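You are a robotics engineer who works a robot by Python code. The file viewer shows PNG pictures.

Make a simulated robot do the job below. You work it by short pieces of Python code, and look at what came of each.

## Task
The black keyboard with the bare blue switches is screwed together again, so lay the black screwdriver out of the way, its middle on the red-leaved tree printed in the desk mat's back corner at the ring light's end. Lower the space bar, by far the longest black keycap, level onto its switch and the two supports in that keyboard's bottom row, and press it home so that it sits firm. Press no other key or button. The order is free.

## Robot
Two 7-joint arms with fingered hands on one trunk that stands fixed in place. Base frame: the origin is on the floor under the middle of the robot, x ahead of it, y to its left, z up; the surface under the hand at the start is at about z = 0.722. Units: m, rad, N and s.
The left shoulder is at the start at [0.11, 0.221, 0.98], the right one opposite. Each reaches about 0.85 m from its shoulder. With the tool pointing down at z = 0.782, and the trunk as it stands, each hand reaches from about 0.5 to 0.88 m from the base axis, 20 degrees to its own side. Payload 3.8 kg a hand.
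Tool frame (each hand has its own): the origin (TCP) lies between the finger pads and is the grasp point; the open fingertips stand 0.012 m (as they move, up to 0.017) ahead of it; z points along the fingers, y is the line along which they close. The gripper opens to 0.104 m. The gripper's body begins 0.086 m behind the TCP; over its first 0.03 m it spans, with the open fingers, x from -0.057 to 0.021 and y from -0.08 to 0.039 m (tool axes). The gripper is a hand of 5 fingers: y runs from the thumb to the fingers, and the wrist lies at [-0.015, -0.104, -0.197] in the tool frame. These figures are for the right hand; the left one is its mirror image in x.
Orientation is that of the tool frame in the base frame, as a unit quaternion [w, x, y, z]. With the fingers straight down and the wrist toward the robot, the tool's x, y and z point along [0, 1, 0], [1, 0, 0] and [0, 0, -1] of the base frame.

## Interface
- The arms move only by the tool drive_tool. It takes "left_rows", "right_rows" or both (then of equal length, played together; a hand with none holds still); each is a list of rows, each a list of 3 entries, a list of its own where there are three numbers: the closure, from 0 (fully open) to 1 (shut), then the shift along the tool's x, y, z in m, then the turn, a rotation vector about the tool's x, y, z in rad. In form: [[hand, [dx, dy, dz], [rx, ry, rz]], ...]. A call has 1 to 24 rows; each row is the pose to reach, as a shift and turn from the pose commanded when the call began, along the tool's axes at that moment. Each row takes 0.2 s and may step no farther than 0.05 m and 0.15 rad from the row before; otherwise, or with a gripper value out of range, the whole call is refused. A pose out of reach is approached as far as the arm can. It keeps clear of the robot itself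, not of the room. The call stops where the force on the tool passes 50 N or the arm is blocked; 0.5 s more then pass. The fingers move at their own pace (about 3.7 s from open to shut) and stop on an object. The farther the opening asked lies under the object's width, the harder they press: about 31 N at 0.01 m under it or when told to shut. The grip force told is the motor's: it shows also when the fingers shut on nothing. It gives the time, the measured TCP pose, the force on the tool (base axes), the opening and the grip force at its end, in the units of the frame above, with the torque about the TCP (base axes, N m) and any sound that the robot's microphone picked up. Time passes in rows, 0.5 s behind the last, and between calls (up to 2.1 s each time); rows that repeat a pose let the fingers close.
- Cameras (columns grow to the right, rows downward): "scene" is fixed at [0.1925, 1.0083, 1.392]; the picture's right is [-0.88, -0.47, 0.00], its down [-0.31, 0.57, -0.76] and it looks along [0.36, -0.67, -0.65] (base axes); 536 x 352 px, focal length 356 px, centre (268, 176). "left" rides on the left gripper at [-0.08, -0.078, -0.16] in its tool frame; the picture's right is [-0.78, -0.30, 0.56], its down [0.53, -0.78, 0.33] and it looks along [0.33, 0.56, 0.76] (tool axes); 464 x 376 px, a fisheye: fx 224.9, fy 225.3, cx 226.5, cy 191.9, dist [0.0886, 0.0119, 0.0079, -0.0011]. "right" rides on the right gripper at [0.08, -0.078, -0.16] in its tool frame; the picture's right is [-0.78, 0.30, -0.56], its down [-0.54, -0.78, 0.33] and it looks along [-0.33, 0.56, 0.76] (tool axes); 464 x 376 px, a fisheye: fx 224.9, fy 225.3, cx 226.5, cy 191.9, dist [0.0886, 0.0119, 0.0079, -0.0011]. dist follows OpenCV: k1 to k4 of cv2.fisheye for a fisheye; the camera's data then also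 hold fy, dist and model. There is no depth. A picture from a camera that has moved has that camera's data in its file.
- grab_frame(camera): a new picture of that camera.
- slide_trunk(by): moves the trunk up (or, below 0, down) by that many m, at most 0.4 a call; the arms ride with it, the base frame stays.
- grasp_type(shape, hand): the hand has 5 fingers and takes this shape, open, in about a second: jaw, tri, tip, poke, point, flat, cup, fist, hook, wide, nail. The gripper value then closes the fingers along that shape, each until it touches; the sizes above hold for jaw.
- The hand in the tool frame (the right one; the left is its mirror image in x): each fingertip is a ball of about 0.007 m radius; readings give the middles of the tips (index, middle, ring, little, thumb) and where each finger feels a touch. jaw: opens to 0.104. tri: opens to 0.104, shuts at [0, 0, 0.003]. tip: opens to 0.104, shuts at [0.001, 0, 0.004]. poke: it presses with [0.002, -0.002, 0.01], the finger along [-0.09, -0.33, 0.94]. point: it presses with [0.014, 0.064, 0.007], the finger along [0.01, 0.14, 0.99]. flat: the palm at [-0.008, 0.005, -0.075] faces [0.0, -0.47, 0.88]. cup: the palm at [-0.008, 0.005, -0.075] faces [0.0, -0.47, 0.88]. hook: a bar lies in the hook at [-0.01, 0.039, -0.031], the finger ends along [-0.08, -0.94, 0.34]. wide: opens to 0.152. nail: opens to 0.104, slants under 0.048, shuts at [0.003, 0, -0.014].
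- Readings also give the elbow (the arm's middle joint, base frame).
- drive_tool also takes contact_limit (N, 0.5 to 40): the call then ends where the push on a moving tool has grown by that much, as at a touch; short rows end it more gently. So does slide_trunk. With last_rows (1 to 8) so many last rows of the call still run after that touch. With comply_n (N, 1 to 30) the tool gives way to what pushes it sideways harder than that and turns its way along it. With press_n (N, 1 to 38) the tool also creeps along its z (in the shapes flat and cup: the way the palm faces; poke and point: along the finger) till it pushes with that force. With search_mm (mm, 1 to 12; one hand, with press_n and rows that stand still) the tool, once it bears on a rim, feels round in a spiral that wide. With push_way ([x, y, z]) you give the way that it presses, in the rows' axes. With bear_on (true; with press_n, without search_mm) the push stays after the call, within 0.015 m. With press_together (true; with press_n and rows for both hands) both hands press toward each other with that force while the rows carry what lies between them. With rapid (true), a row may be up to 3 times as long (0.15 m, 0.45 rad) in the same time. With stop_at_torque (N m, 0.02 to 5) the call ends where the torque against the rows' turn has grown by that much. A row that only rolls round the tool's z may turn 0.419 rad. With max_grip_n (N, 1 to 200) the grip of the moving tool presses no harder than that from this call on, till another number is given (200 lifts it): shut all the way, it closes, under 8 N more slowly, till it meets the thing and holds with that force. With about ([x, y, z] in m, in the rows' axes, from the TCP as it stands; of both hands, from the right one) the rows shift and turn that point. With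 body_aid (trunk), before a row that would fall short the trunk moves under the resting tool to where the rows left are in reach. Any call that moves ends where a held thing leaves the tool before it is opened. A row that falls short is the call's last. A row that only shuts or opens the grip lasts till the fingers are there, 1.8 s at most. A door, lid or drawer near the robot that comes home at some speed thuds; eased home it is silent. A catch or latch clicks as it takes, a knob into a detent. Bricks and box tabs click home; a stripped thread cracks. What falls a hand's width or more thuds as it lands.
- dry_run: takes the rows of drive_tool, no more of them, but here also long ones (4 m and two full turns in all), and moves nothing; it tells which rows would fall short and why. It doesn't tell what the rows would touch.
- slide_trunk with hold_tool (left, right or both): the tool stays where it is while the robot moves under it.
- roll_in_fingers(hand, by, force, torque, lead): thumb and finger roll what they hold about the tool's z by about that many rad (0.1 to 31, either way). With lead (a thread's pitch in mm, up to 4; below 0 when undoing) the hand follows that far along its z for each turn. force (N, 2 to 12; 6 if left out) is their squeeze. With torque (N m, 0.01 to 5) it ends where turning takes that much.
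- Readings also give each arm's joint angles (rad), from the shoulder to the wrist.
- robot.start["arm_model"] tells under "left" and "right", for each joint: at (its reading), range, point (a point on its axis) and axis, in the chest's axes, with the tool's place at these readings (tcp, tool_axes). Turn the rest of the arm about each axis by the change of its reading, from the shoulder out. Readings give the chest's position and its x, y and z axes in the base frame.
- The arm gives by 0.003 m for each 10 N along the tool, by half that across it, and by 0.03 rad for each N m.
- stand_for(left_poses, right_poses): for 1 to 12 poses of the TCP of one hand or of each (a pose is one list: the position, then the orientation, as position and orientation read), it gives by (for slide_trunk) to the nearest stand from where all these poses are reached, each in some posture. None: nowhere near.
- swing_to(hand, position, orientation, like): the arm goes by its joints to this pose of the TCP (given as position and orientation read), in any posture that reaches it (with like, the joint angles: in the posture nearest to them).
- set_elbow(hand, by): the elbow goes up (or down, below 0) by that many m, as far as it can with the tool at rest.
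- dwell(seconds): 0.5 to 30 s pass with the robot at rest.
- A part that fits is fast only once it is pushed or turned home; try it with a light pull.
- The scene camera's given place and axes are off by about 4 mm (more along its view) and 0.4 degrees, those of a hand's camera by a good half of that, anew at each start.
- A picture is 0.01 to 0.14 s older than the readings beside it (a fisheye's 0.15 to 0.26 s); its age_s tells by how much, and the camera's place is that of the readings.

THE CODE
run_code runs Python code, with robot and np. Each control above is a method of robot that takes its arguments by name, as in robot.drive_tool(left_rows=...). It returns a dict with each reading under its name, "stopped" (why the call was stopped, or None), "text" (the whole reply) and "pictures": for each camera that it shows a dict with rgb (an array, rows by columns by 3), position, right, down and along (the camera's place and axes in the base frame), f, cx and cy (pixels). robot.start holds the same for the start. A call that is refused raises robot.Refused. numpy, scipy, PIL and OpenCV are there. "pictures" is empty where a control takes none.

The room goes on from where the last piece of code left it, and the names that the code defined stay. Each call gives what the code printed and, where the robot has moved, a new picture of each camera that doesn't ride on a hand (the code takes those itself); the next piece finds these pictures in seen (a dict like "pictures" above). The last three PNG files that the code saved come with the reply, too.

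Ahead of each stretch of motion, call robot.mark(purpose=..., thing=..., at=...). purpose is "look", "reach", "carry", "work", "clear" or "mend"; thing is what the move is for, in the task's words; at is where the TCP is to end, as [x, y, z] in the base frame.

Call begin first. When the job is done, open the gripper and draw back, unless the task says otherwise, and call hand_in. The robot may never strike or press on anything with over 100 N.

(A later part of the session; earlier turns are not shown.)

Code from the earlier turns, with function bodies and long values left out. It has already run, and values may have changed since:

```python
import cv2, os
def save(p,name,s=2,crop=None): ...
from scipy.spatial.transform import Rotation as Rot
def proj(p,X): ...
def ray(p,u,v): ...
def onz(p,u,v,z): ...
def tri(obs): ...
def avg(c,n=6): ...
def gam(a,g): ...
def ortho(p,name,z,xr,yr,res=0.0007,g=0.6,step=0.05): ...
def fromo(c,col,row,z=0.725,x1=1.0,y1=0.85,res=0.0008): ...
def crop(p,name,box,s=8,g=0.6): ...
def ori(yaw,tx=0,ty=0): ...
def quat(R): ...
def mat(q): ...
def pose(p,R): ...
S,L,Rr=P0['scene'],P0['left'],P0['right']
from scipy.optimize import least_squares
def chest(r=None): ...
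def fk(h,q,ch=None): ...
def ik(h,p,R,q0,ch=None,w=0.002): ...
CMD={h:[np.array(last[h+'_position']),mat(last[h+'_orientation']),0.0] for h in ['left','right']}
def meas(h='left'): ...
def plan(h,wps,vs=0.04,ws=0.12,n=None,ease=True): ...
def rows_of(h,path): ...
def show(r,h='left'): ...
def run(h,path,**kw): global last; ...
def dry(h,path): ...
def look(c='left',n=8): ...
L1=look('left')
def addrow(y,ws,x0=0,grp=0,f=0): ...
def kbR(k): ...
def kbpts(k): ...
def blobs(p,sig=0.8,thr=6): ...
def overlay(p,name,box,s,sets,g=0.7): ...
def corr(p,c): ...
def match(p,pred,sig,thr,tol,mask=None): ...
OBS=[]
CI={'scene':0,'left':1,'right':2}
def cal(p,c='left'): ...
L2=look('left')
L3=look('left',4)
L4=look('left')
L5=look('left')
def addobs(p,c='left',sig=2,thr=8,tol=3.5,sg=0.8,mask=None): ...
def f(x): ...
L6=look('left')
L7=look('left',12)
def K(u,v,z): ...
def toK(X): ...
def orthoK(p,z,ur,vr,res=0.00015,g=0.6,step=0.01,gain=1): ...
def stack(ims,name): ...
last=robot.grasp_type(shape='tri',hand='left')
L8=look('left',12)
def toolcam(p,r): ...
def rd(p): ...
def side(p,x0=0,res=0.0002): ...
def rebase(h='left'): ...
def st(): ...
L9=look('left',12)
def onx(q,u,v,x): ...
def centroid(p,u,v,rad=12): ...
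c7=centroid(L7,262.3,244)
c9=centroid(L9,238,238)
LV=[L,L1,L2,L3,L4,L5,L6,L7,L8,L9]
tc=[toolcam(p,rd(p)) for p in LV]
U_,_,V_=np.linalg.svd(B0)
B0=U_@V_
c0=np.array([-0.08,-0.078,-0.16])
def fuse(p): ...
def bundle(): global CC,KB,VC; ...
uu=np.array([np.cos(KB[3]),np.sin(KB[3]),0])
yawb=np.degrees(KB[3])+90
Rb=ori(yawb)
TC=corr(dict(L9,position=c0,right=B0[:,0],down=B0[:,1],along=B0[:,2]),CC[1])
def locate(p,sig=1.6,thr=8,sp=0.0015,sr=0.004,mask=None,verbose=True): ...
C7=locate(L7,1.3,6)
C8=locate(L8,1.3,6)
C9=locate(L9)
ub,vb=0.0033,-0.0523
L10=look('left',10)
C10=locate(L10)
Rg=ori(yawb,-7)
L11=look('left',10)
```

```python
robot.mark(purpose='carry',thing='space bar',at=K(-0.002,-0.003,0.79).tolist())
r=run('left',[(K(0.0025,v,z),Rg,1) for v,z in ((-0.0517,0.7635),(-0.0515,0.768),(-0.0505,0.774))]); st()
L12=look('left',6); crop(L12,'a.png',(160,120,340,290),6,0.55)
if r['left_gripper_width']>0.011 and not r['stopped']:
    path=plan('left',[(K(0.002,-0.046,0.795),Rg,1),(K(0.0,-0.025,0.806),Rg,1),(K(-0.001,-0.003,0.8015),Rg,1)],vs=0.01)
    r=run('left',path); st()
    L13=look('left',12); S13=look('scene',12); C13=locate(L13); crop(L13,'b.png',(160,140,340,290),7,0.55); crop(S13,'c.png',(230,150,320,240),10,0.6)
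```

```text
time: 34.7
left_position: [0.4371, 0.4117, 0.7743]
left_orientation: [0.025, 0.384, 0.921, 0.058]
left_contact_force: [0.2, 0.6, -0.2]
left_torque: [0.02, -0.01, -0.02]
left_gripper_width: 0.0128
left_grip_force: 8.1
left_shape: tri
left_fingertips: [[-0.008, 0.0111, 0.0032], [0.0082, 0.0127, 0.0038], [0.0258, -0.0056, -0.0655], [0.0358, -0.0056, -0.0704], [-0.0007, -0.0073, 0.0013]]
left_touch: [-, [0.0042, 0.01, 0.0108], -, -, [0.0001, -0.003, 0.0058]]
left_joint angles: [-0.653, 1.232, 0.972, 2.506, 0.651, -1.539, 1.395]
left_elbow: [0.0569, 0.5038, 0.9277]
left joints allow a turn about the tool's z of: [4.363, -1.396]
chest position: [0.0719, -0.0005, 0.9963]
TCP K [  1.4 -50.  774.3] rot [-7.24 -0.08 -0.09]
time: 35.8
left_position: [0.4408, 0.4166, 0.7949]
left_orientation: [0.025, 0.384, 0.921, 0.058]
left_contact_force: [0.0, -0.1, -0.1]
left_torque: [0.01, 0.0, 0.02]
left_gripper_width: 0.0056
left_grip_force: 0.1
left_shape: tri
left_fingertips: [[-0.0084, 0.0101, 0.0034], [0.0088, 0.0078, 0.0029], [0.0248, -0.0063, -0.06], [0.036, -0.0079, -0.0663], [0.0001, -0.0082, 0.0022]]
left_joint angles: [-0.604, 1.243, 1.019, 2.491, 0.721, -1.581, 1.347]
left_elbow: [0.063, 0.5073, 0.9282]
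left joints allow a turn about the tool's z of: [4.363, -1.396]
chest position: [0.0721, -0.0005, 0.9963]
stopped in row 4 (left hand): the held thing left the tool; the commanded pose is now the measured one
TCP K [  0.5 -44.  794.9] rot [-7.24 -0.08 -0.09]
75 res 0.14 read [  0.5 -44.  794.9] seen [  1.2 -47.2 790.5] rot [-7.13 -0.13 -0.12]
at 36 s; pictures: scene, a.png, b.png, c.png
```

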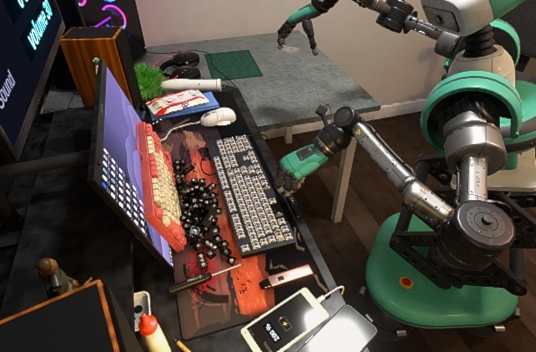

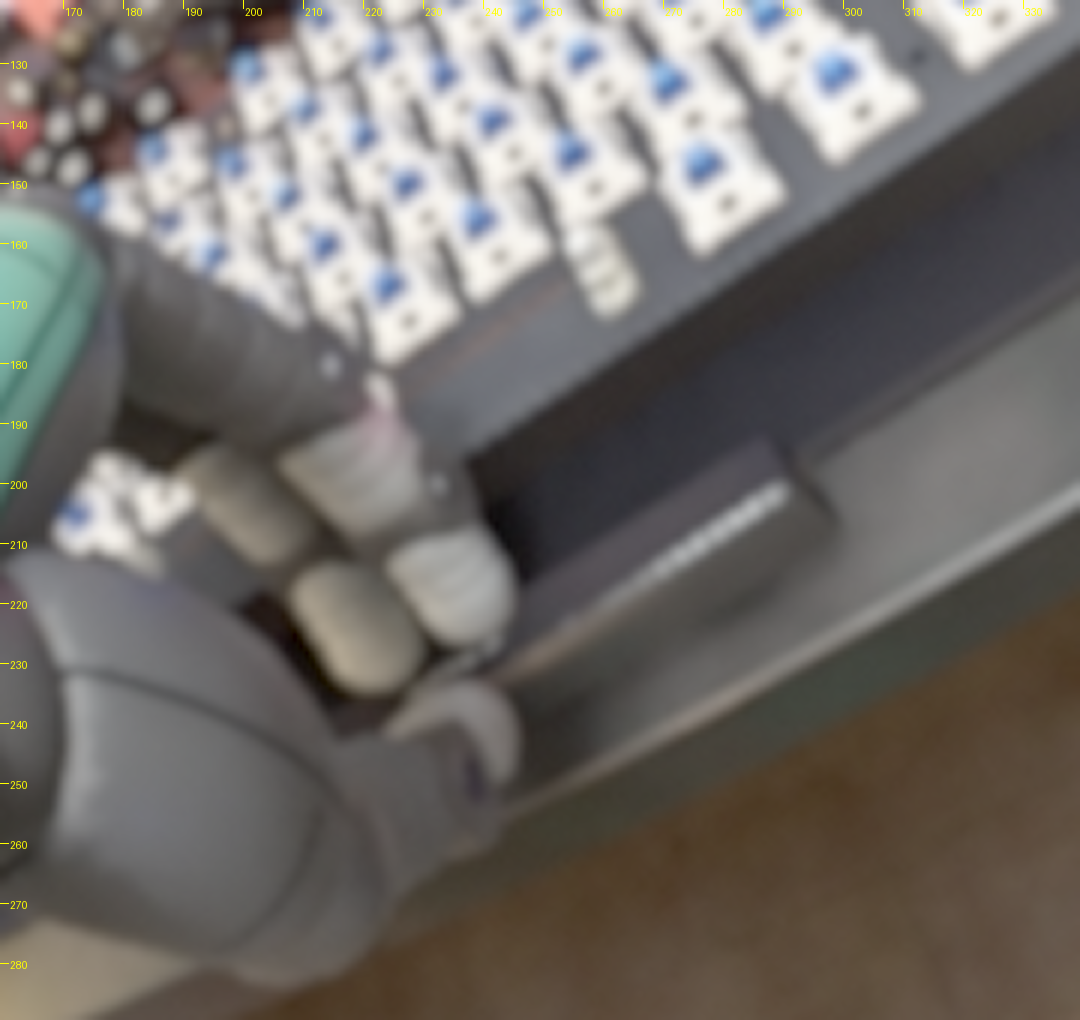

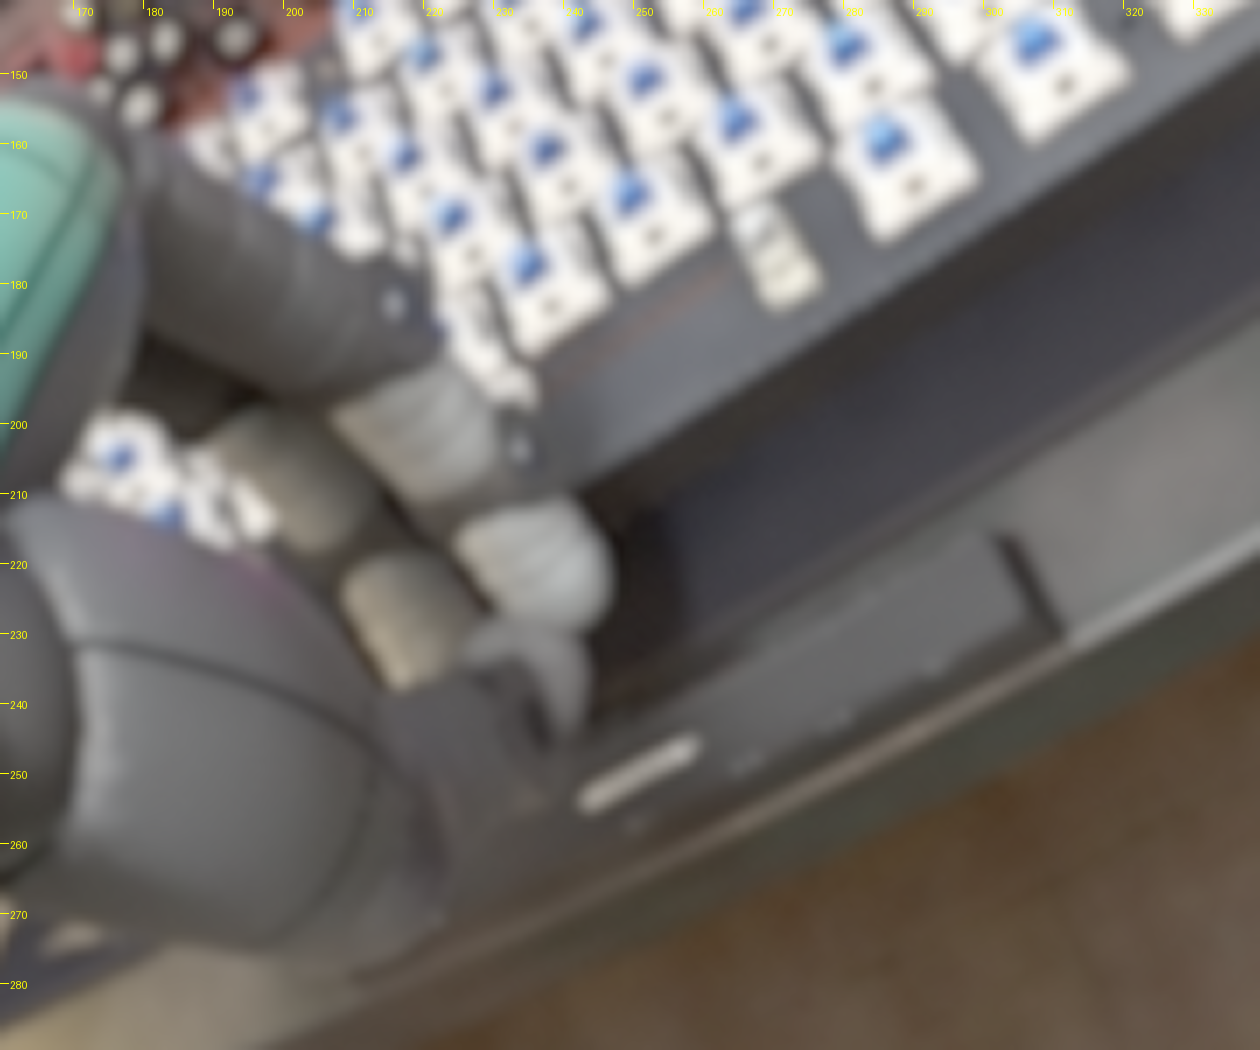

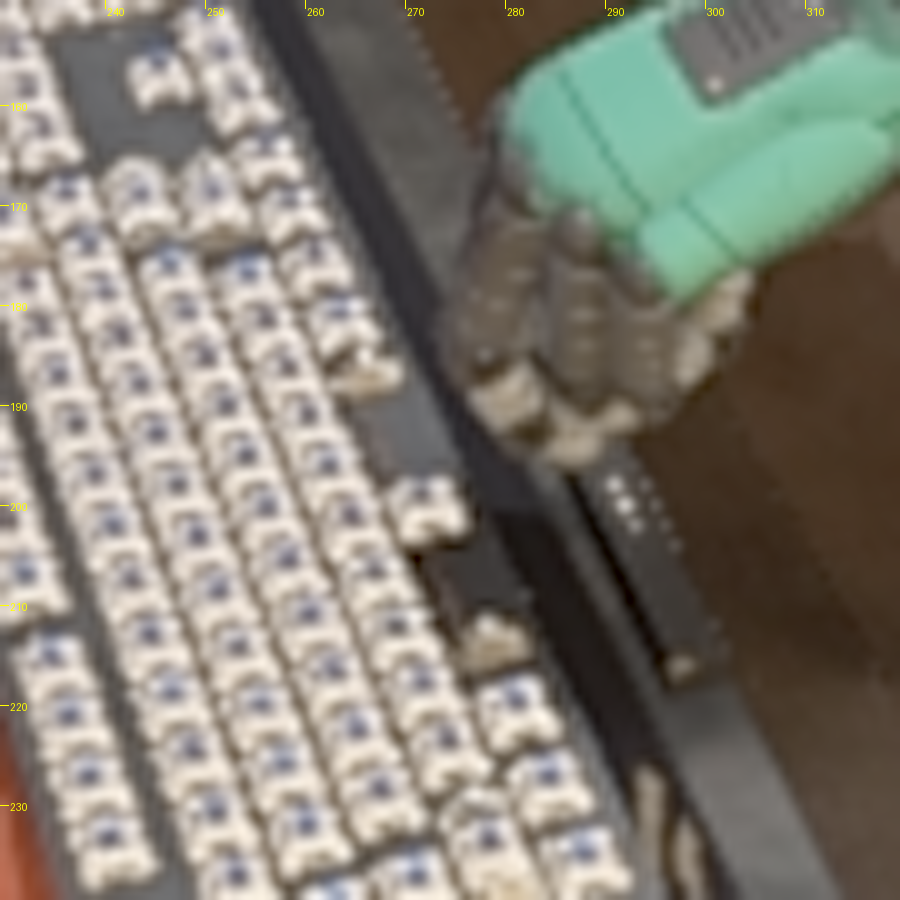

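```python
last=dict(last); rr=robot.grab_frame(camera='left'); print(rr['text'])
L13=look('left',12); S13=look('scene',12); C13=locate(L13)
c13=centroid(L13,249.3,250); print(c13,[toK(onz(C13,*c13,z)).round(1) for z in (0.758,0.759)])
stack([orthoK(p,z,(-0.07,0.08),(-0.072,-0.028),0.00012,g=0.8,gain=2.2) for p,z in ((C13,0.7505),(C10,0.7505),(cal(S13,'scene'),0.7505))],'a.png')
```

```text
taken
75 res 0.14 read [  0.5 -44.  794.9] seen [  1.2 -47.1 790.5] rot [-7.13 -0.13 -0.12]
(np.float64(251.03366649063443), np.float64(249.80836087911803)) [array([ -0.3, -52.6, 758. ]), array([  0.2, -53.1, 759. ])]
at 36 s; pictures: a.png
```

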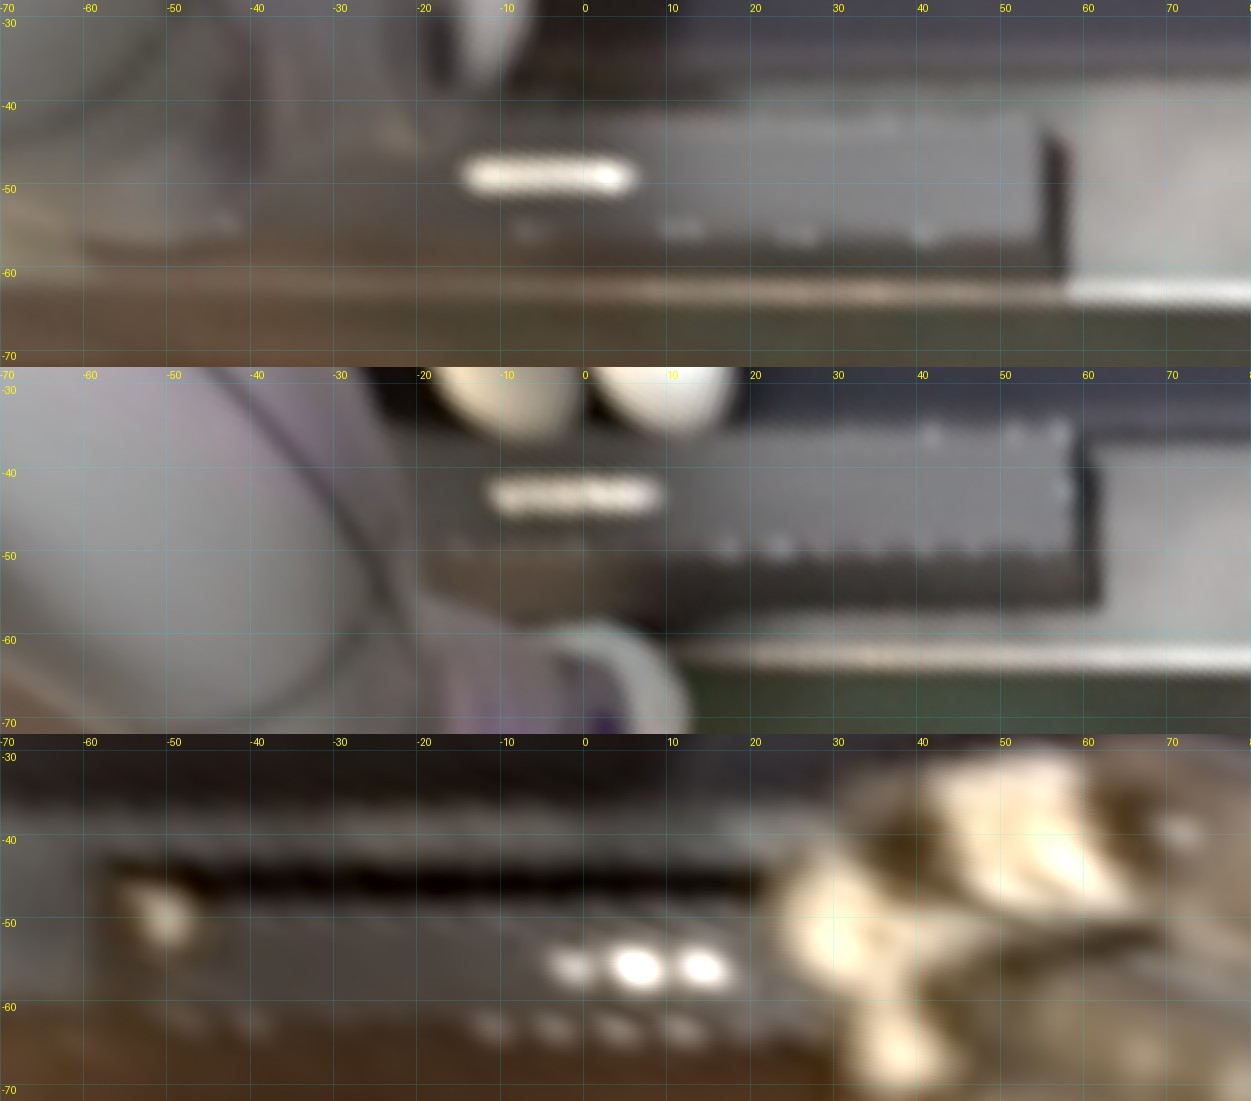

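```python
def tcp_of(p):
    B=np.stack([p['right'],p['down'],p['along']],1); R=B@B0.T; return p['position']-R@c0,R
print(toK(tcp_of(L13)[0]))
CMD['left']=[(C13['tcp']*2+tcp_of(L13)[0])/3,Rg,1.0]
Rg2=ori(yawb-0.3,-5)
robot.mark(purpose='mend',thing='space bar',at=K(-0.001,-0.058,0.7595).tolist())
path=plan('left',[(K(0,-0.053,0.778),Rg2,0.81),(K(-0.001,-0.0552,0.7665),Rg2,0.81)],vs=0.007)
r=run('left',path); st()
r=run('left',[(K(-0.001,-0.0552,z),Rg2,0.81) for z in np.arange(0.7655,0.7589,-0.0008)],contact_limit=2.0); st()
def touches():
    p,R=meas(); t=last.get('left_touch') or []
    print('tips',[toK(p+R@np.array(last['left_fingertips'][i])).round(1).tolist() for i in (0,1,4)])
    print('touch',[(i,toK(p+R@np.array(x)).round(1).tolist()) for i,x in enumerate(t) if isinstance(x,(list,np.ndarray))])
touches()
robot.grab_frame(camera='left')
L14=look('left',8); C14=locate(L14); print(toK(tcp_of(L14)[0])); crop(L14,'a.png',(160,140,340,290),7,0.55)
```

```text
[  1.5444 -43.2709 796.1838]
time: 37.3
left_position: [0.4323, 0.4118, 0.7696]
left_orientation: [0.019, 0.389, 0.92, 0.043]
left_contact_force: [-0.2, 0.5, -0.6]
left_torque: [-0.01, -0.01, 0.01]
left_gripper_width: 0.0191
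left_grip_force: 0.0
left_shape: tri
left_fingertips: [[-0.0082, 0.016, 0.0037], [0.0069, 0.0158, 0.0037], [0.0254, -0.0071, -0.0569], [0.0361, -0.0077, -0.0621], [0.0001, -0.0181, 0.0032]]
left_joint angles: [-0.634, 1.213, 0.963, 2.501, 0.682, -1.539, 1.361]
left_elbow: [0.049, 0.5024, 0.9216]
left joints allow a turn about the tool's z of: [4.363, -1.396]
chest position: [0.0721, -0.0005, 0.9962]
TCP K [ -2.1 -53.4 769.6] rot [-5.39 -0.11  0.48]
time: 39.4
left_position: [0.4338, 0.4116, 0.7637]
left_orientation: [0.02, 0.389, 0.92, 0.042]
left_contact_force: [0.0, 0.5, 1.2]
left_torque: [0.07, -0.03, 0.02]
left_gripper_width: 0.0192
left_grip_force: 0.1
left_shape: tri
left_fingertips: [[-0.0082, 0.016, 0.0037], [0.0069, 0.0158, 0.0037], [0.0254, -0.0071, -0.0569], [0.0361, -0.0077, -0.0621], [0.0001, -0.0181, 0.0032]]
left_touch: [[-0.0126, 0.0156, 0.0116], -, -, -, -]
left_joint angles: [-0.642, 1.213, 0.942, 2.498, 0.66, -1.522, 1.374]
left_elbow: [0.049, 0.5024, 0.9216]
left joints allow a turn about the tool's z of: [4.363, -1.396]
chest position: [0.0718, -0.0007, 0.9963]
TCP K [ -0.9 -52.5 763.7] rot [-5.33 -0.26  0.48]
tips [[7.5, -36.3, 761.5], [-7.6, -36.3, 761.5], [-1.1, -70.2, 758.8]]
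touch [(0, [11.9, -36.0, 753.7])]
70 res 0.2 read [ -0.9 -52.5 763.7] seen [ -1.2 -53.9 763.9] rot [-5.22 -0.13  0.46]
[  0.5159 -53.4866 762.8454]
at 39 s; pictures: scene, a.png
```

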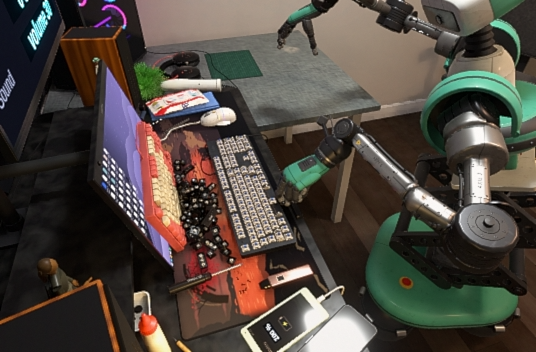

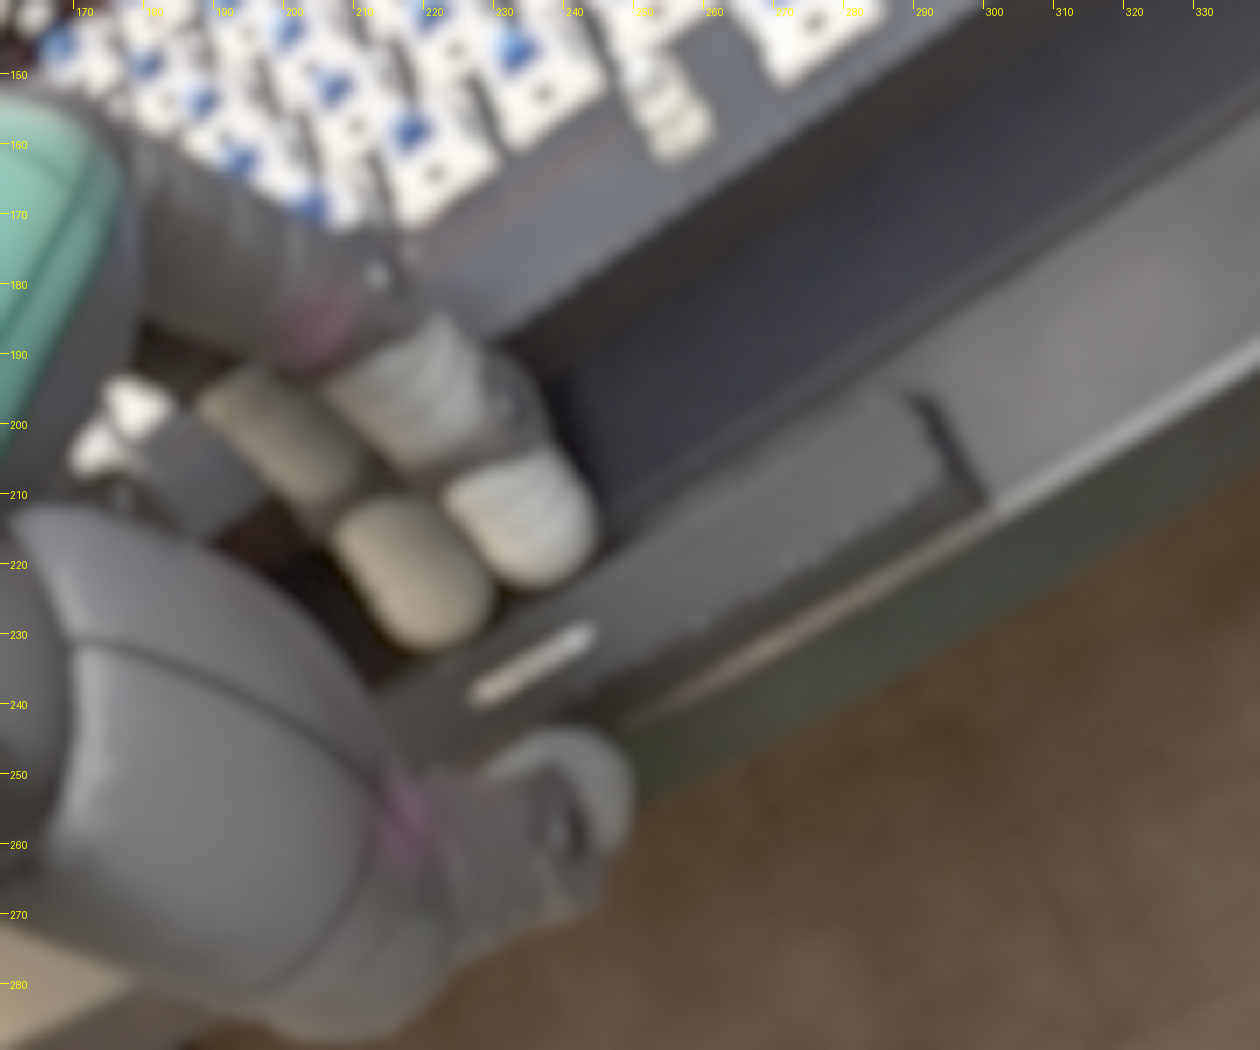

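```python
CMD['left']=[K(-0.0009,-0.0534,0.7628),Rg2,0.81]
pts=[(-0.0548,0.7628),(-0.0562,0.7622),(-0.0572,0.7612),(-0.0575,0.7602),(-0.0575,0.7594),(-0.0575,0.7586),(-0.0575,0.7578)]
r=run('left',[(K(-0.0009,v,z),Rg2,0.81) for v,z in pts],contact_limit=3.0); st(); touches()
L15=look('left',8); C15=locate(L15); print(toK(tcp_of(L15)[0])); crop(L15,'a.png',(160,140,340,290),7,0.55)
```

```text
time: 40.9
left_position: [0.4305, 0.4081, 0.7636]
left_orientation: [0.02, 0.389, 0.92, 0.043]
left_contact_force: [0.4, 0.3, 1.7]
left_torque: [-0.02, -0.1, 0.01]
left_gripper_width: 0.0195
left_grip_force: 0.1
left_shape: tri
left_fingertips: [[-0.0087, 0.0169, 0.0048], [0.0069, 0.0158, 0.0037], [0.0254, -0.0071, -0.0569], [0.0361, -0.0077, -0.0621], [0.0001, -0.0181, 0.0032]]
left_touch: [[-0.0117, 0.0197, 0.0114], -, -, -, -]
left_joint angles: [-0.641, 1.208, 0.941, 2.51, 0.654, -1.531, 1.377]
left_elbow: [0.0511, 0.5043, 0.9214]
left joints allow a turn about the tool's z of: [4.363, -1.396]
chest position: [0.0718, -0.0006, 0.9963]
stopped in row 5 (left hand): the force on the tool changed by as much as was asked; the commanded pose now lies on the row's line, as far along as the tool got
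TCP K [ -0.7 -57.3 763.6] rot [-5.43 -0.21  0.48]
tips [[8.1, -40.1, 760.5], [-7.5, -41.1, 761.4], [-1.0, -75.0, 758.7]]
touch [(0, [11.2, -36.7, 754.2])]
71 res 0.19 read [ -0.7 -57.3 763.6] seen [ -0.9 -57.  763.3] rot [-5.34 -0.21  0.45]
[  0.715  -55.4764 763.5857]
at 41 s; pictures: scene, a.png
```

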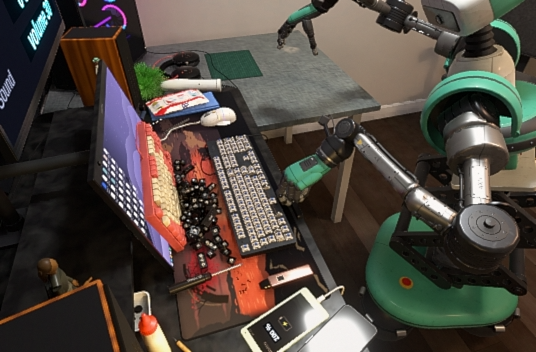

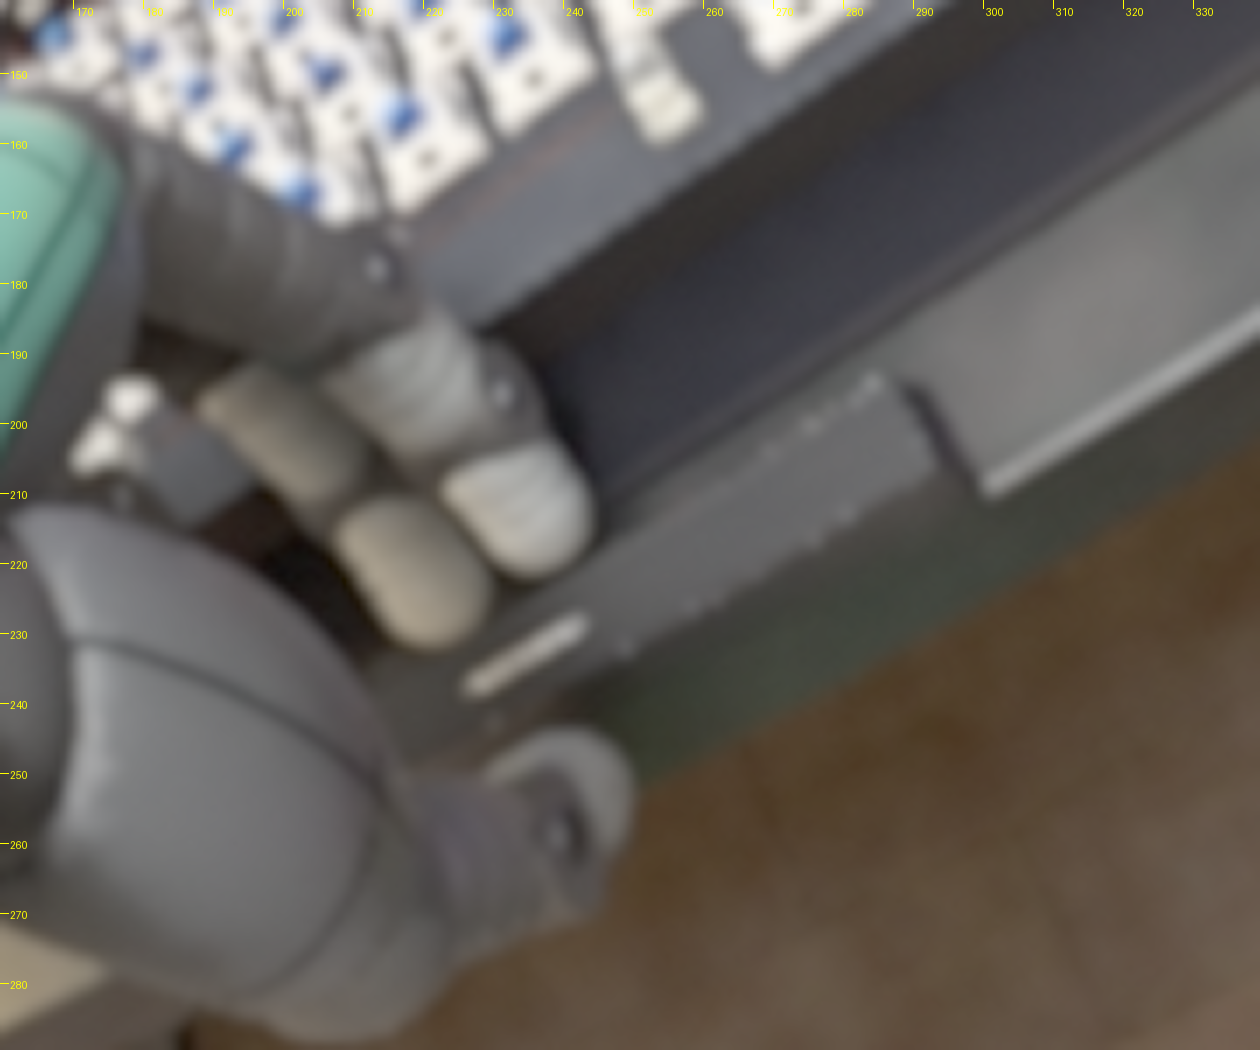

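```python
CMD['left']=[K(-0.0009,-0.0570,0.7626),Rg2,0.81]
Rg3=ori(yawb-0.3,-4.2,-1.5)
path=[(K(-0.0009,-0.0572,0.7626),ori(yawb-0.3,-4.6,-0.7),0.865),(K(-0.0009,-0.0574,0.7622),Rg3,0.865)]+[(K(-0.0009,-0.0576,z),Rg3,0.865) for z in (0.7615,0.7608,0.7601,0.7595)]
r=run('left',path,contact_limit=5.0,max_grip_n=4); st(); touches()
L16=look('left',8); C16=locate(L16); print(toK(tcp_of(L16)[0])); crop(L16,'a.png',(160,140,340,290),7,0.55)
stack([orthoK(p,z,(-0.04,0.08),(-0.075,-0.028),0.00012,g=0.8,gain=2.2) for p,z in ((C15,0.7505),(C16,0.7505))],'b.png')
```

```text
time: 42.4
left_position: [0.4307, 0.4085, 0.7608]
left_orientation: [0.027, 0.389, 0.92, 0.033]
left_contact_force: [0.1, -0.5, 4.1]
left_torque: [0.01, 0.0, -0.04]
left_gripper_width: 0.015
left_grip_force: 3.9
left_shape: tri
left_fingertips: [[-0.0087, 0.0123, 0.0045], [0.0085, 0.0125, 0.004], [0.0249, -0.0062, -0.0615], [0.0358, -0.0069, -0.0669], [0.0003, -0.0135, 0.0022]]
left_touch: [[-0.0083, 0.0067, 0.0043], [0.0086, 0.0075, 0.0044], -, -, [0.0002, -0.0084, 0.0038]]
left_joint angles: [-0.637, 1.185, 0.939, 2.505, 0.667, -1.506, 1.368]
left_elbow: [0.0438, 0.5021, 0.9171]
left joints allow a turn about the tool's z of: [4.363, -1.396]
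chest position: [0.0716, -0.0008, 0.9964]
TCP K [ -0.9 -56.8 760.8] rot [-4.68 -1.4   0.48]
tips [[8.0, -44.3, 757.5], [-9.2, -44.0, 757.6], [-1.2, -70.1, 757.5]]
touch [(0, [7.6, -49.9, 757.3]), (1, [-9.3, -48.9, 756.8]), (4, [-1.0, -64.9, 756.3])]
73 res 0.19 read [ -0.9 -56.8 760.8] seen [ -1.2 -57.5 761.5] rot [-4.45 -1.46  0.36]
[ -0.2715 -58.2673 759.794 ]
at 42 s; pictures: scene, a.png, b.png
```

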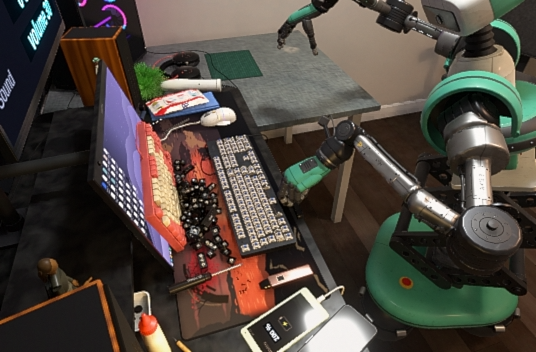

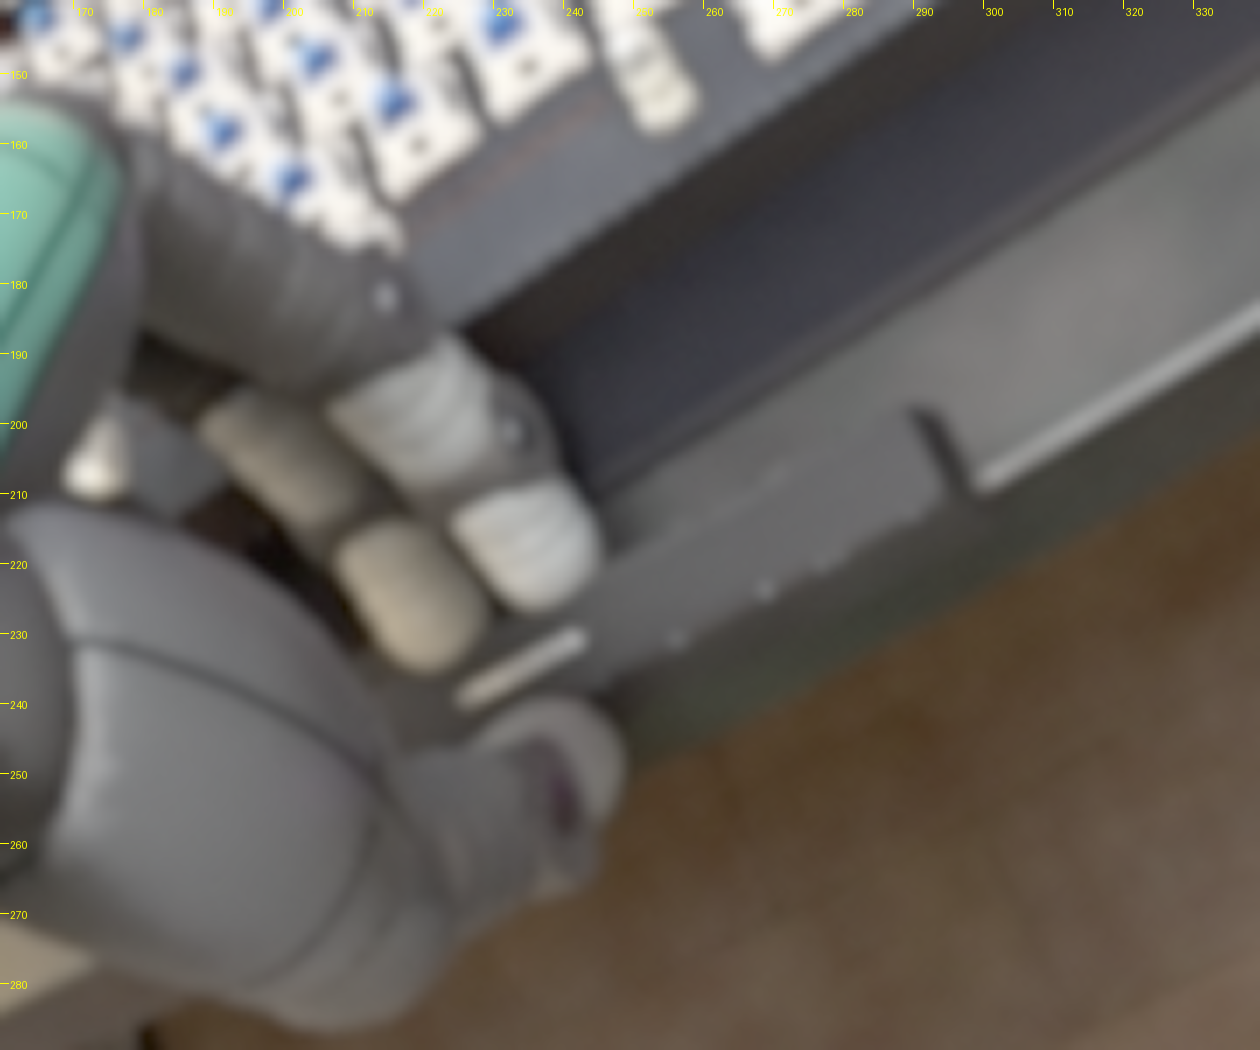

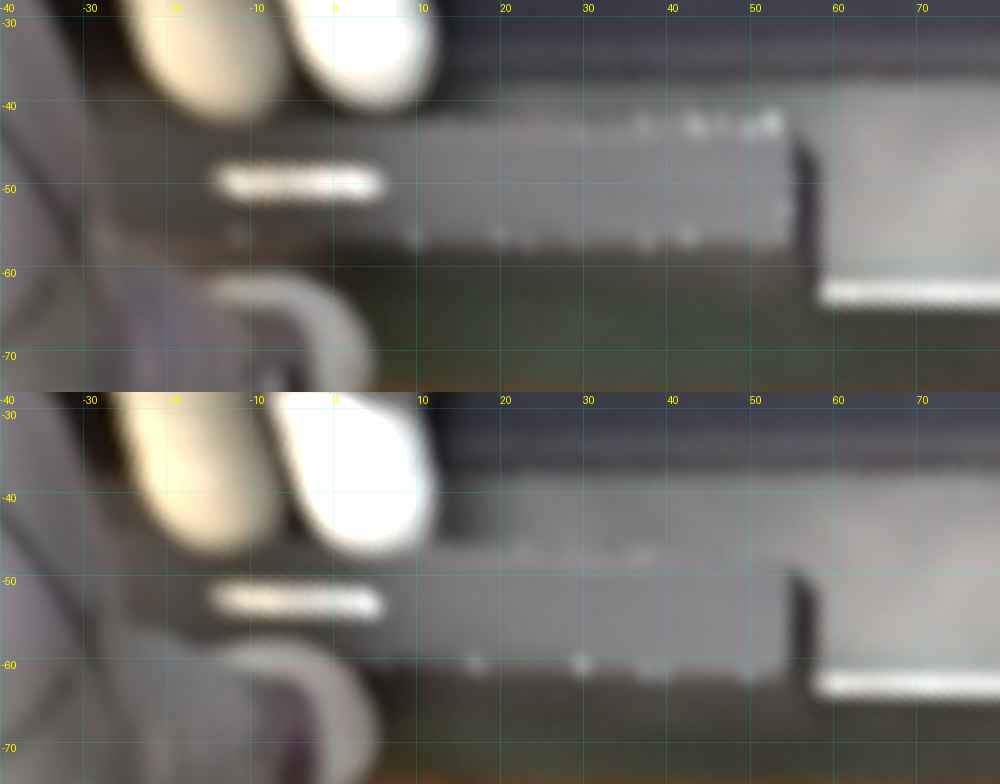

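```python
robot.mark(purpose='carry',thing='space bar',at=K(-0.001,0.0,0.79).tolist())
path=[(K(-0.0009,v,z),Rg3,1.0) for v,z in ((-0.0576,0.7598),(-0.0574,0.7615),(-0.056,0.764),(-0.053,0.7662))]
r=run('left',path,max_grip_n=4); st(); touches()
L17=look('left',8); C17=locate(L17); print(toK(tcp_of(L17)[0])); crop(L17,'a.png',(160,140,340,290),7,0.55)
print(centroid(L16,234,235),centroid(L17,234,235))
```

```text
time: 43.6
left_position: [0.4332, 0.4115, 0.7672]
left_orientation: [0.027, 0.389, 0.92, 0.031]
left_contact_force: [0.3, 0.2, 0.9]
left_torque: [0.02, -0.01, 0.02]
left_gripper_width: 0.0145
left_grip_force: 3.6
left_shape: tri
left_fingertips: [[-0.0087, 0.0123, 0.0045], [0.0085, 0.0125, 0.004], [0.0249, -0.0062, -0.0615], [0.0359, -0.0077, -0.0675], [0.0003, -0.0135, 0.0022]]
left_touch: [[-0.0079, 0.0058, 0.0054], [0.0097, 0.0065, 0.0054], -, -, [-0.0003, -0.0078, 0.0042]]
left_joint angles: [-0.623, 1.187, 0.953, 2.494, 0.689, -1.515, 1.347]
left_elbow: [0.0471, 0.5002, 0.9196]
left joints allow a turn about the tool's z of: [4.363, -1.571]
chest position: [0.0721, -0.0005, 0.9962]
TCP K [ -1.2 -53.  767.2] rot [-4.47 -1.49  0.48]
tips [[7.7, -40.4, 763.9], [-9.5, -40.1, 764.0], [-1.6, -66.2, 763.9]]
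touch [(0, [6.8, -46.8, 762.5]), (1, [-10.8, -46.0, 762.1]), (4, [-0.9, -60.4, 762.4])]
74 res 0.19 read [ -1.2 -53.  767.2] seen [ -1.9 -55.  765.2] rot [-4.28 -1.43  0.37]
[ -1.8193 -53.5894 766.8268]
(np.float64(234.75569906490287), np.float64(234.48292810975127)) (np.float64(235.56553129548763), np.float64(234.608442503639))
at 44 s; pictures: scene, a.png
```

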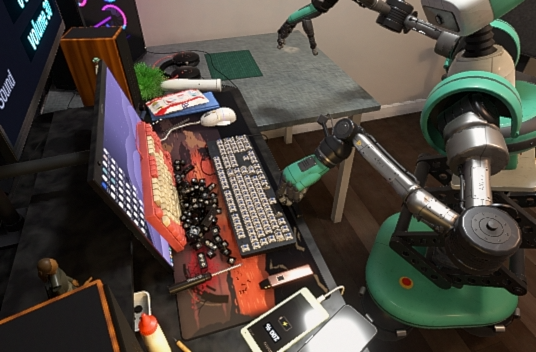

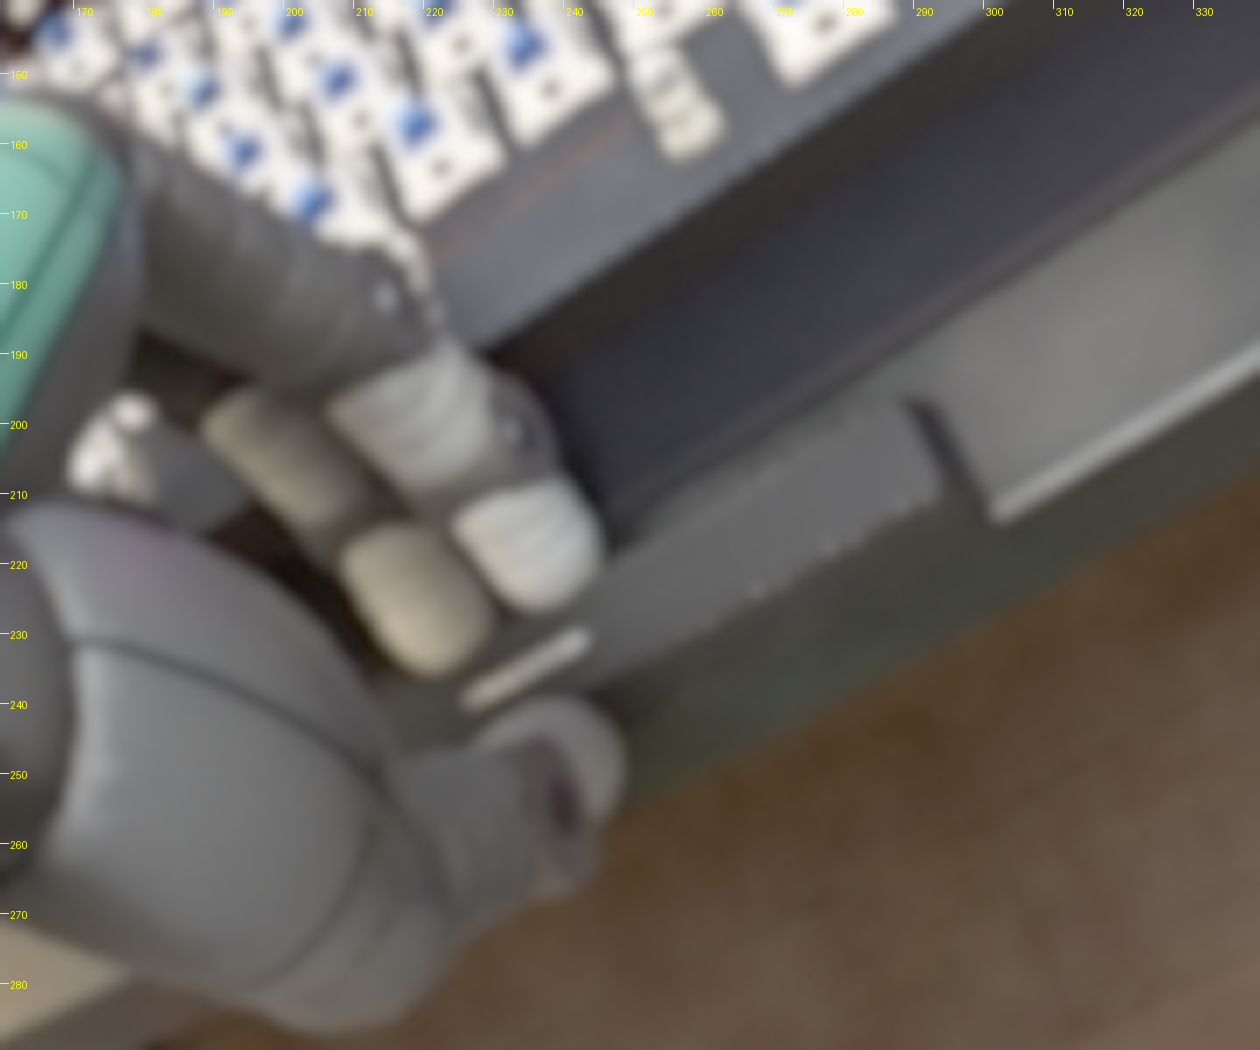

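```python
path=[(K(-0.0009,v,z),Rg3,1.0) for v,z in ((-0.052,0.767),(-0.0505,0.7682),(-0.0495,0.769),(-0.0492,0.7692),(-0.0492,0.7692))]
r=run('left',path); st(); touches()
L18=look('left',8); C18=locate(L18); print(toK(tcp_of(L18)[0])); crop(L18,'a.png',(160,140,340,290),7,0.55)
print(centroid(L17,234,235),centroid(L18,234,235))
```

```text
time: 44.7
left_position: [0.4352, 0.4146, 0.771]
left_orientation: [0.027, 0.389, 0.92, 0.031]
left_contact_force: [-0.4, 0.0, 0.1]
left_torque: [-0.01, 0.01, 0.0]
left_gripper_width: 0.0145
left_grip_force: 3.7
left_shape: tri
left_fingertips: [[-0.0087, 0.0123, 0.0045], [0.0085, 0.0125, 0.004], [0.0249, -0.0062, -0.0615], [0.0359, -0.0077, -0.0675], [0.0003, -0.0135, 0.0022]]
left_touch: [[-0.008, 0.007, 0.0056], [0.0084, 0.007, 0.0052], -, -, [0.0009, -0.0075, 0.0045]]
left_joint angles: [-0.616, 1.192, 0.958, 2.484, 0.7, -1.517, 1.34]
left_elbow: [0.0486, 0.4987, 0.9169]
left joints allow a turn about the tool's z of: [4.189, -1.571]
chest position: [0.072, -0.0005, 0.9962]
TCP K [ -2.  -49.4 771. ] rot [-4.47 -1.49  0.48]
tips [[6.9, -36.8, 767.7], [-10.3, -36.5, 767.8], [-2.4, -62.6, 767.7]]
touch [(0, [6.1, -42.0, 766.2]), (1, [-10.3, -41.9, 766.1]), (4, [-2.9, -56.5, 765.9])]
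74 res 0.17 read [ -2.  -49.4 771. ] seen [ -1.2 -50.6 769.2] rot [-4.25 -1.44  0.42]
[ -0.81   -49.5176 768.6375]
(np.float64(235.56553129548763), np.float64(234.608442503639)) (np.float64(235.57602807077197), np.float64(234.60701551037664))
at 45 s; pictures: scene, a.png
```

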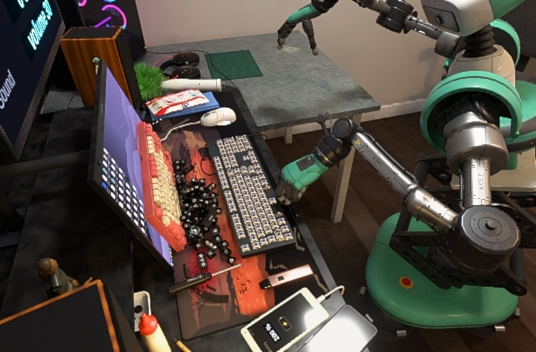

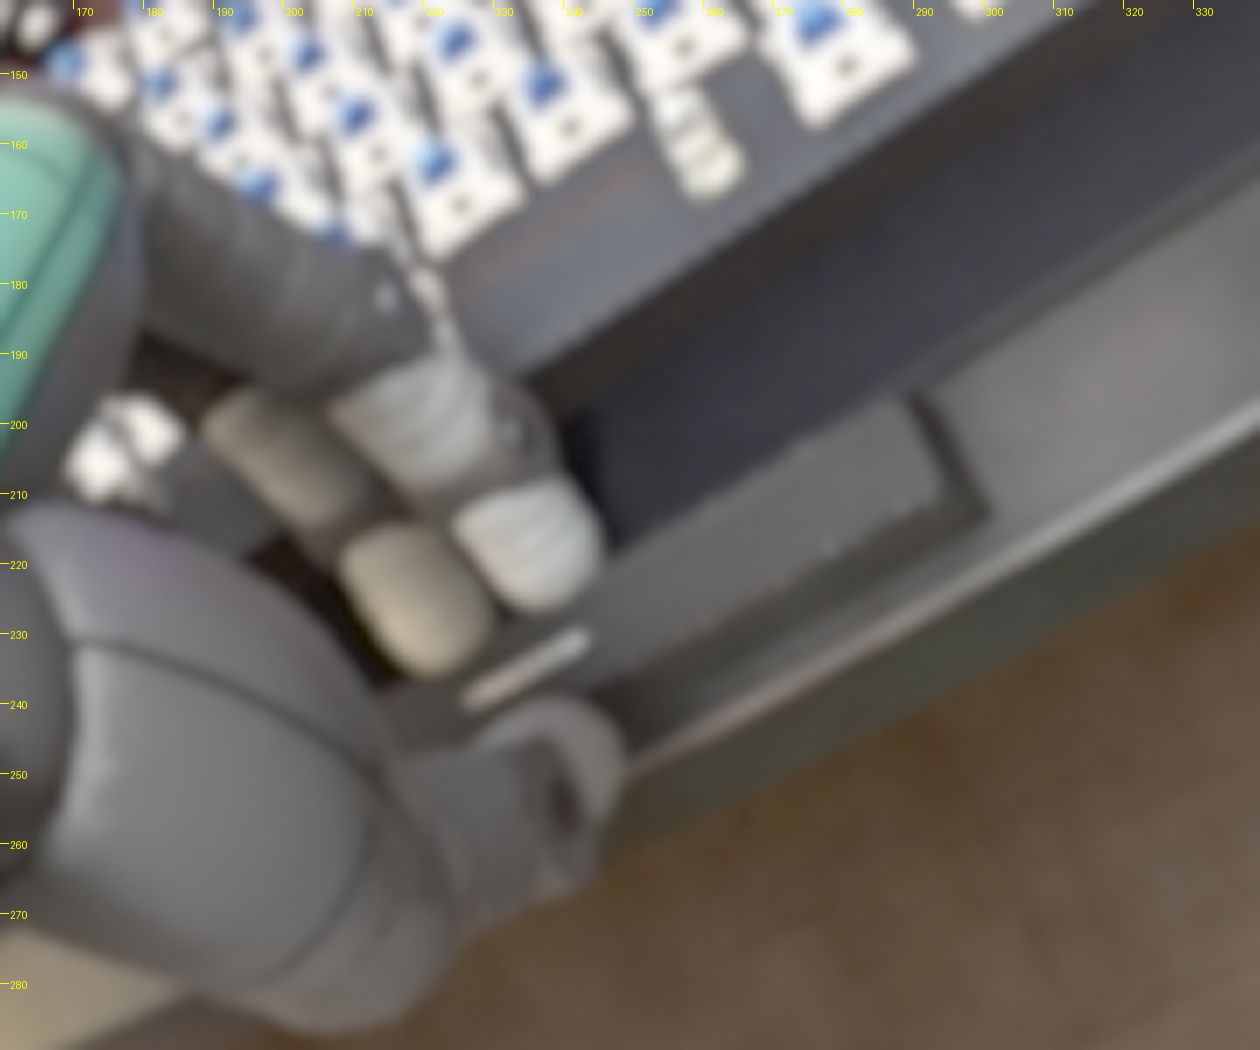

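```python
path=plan('left',[(K(-0.001,-0.045,0.789),Rg3,1),(K(-0.001,-0.025,0.801),Rg3,1),(K(-0.001,0.0005,0.798),Rg3,1)],vs=0.009)
path.append(path[-1])
r=run('left',path); st(); touches()
L19=look('left',16); S19=look('scene',16); C19=locate(L19); print(toK(tcp_of(L19)[0])); crop(L19,'a.png',(160,140,340,290),7,0.55); crop(S19,'b.png',(235,155,315,235),12,0.5)
print(centroid(L19,234,235))
```

```text
time: 47.5
left_position: [0.4716, 0.4498, 0.7985]
left_orientation: [0.027, 0.389, 0.92, 0.031]
left_contact_force: [-0.1, 0.4, -0.2]
left_torque: [-0.02, 0.03, 0.02]
left_gripper_width: 0.0128
left_grip_force: 4.8
left_shape: tri
left_fingertips: [[-0.0095, 0.0126, 0.0043], [0.0082, 0.0121, 0.0038], [0.0249, -0.0062, -0.0615], [0.0359, -0.0077, -0.0675], [-0.0017, -0.0153, 0.0028]]
left_touch: [[-0.009, 0.0062, 0.0046], [0.009, 0.0061, 0.0056], -, -, [-0.0014, -0.0088, 0.004]]
left_joint angles: [-0.532, 1.283, 0.991, 2.309, 0.808, -1.492, 1.241]
left_elbow: [0.0742, 0.5059, 0.9332]
left joints allow a turn about the tool's z of: [4.014, -1.745]
chest position: [0.072, -0.0005, 0.9963]
TCP K [ -1.5   1.3 798.5] rot [-4.47 -1.49  0.48]
tips [[8.2, 14.1, 795.4], [-9.5, 13.7, 795.4], [0.1, -13.8, 794.6]]
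touch [(0, [7.6, 7.7, 794.6]), (1, [-10.3, 7.9, 793.2]), (4, [-0.1, -7.2, 793.9])]
68 res 0.09 read [ -1.5   1.3 798.5] seen [ -1.3   0.9 798. ] rot [-4.34 -1.41  0.37]
[ -0.757    0.9155 797.1335]
(np.float64(234.10598984458252), np.float64(236.97478700705776))
at 48 s; pictures: scene, a.png, b.png
```

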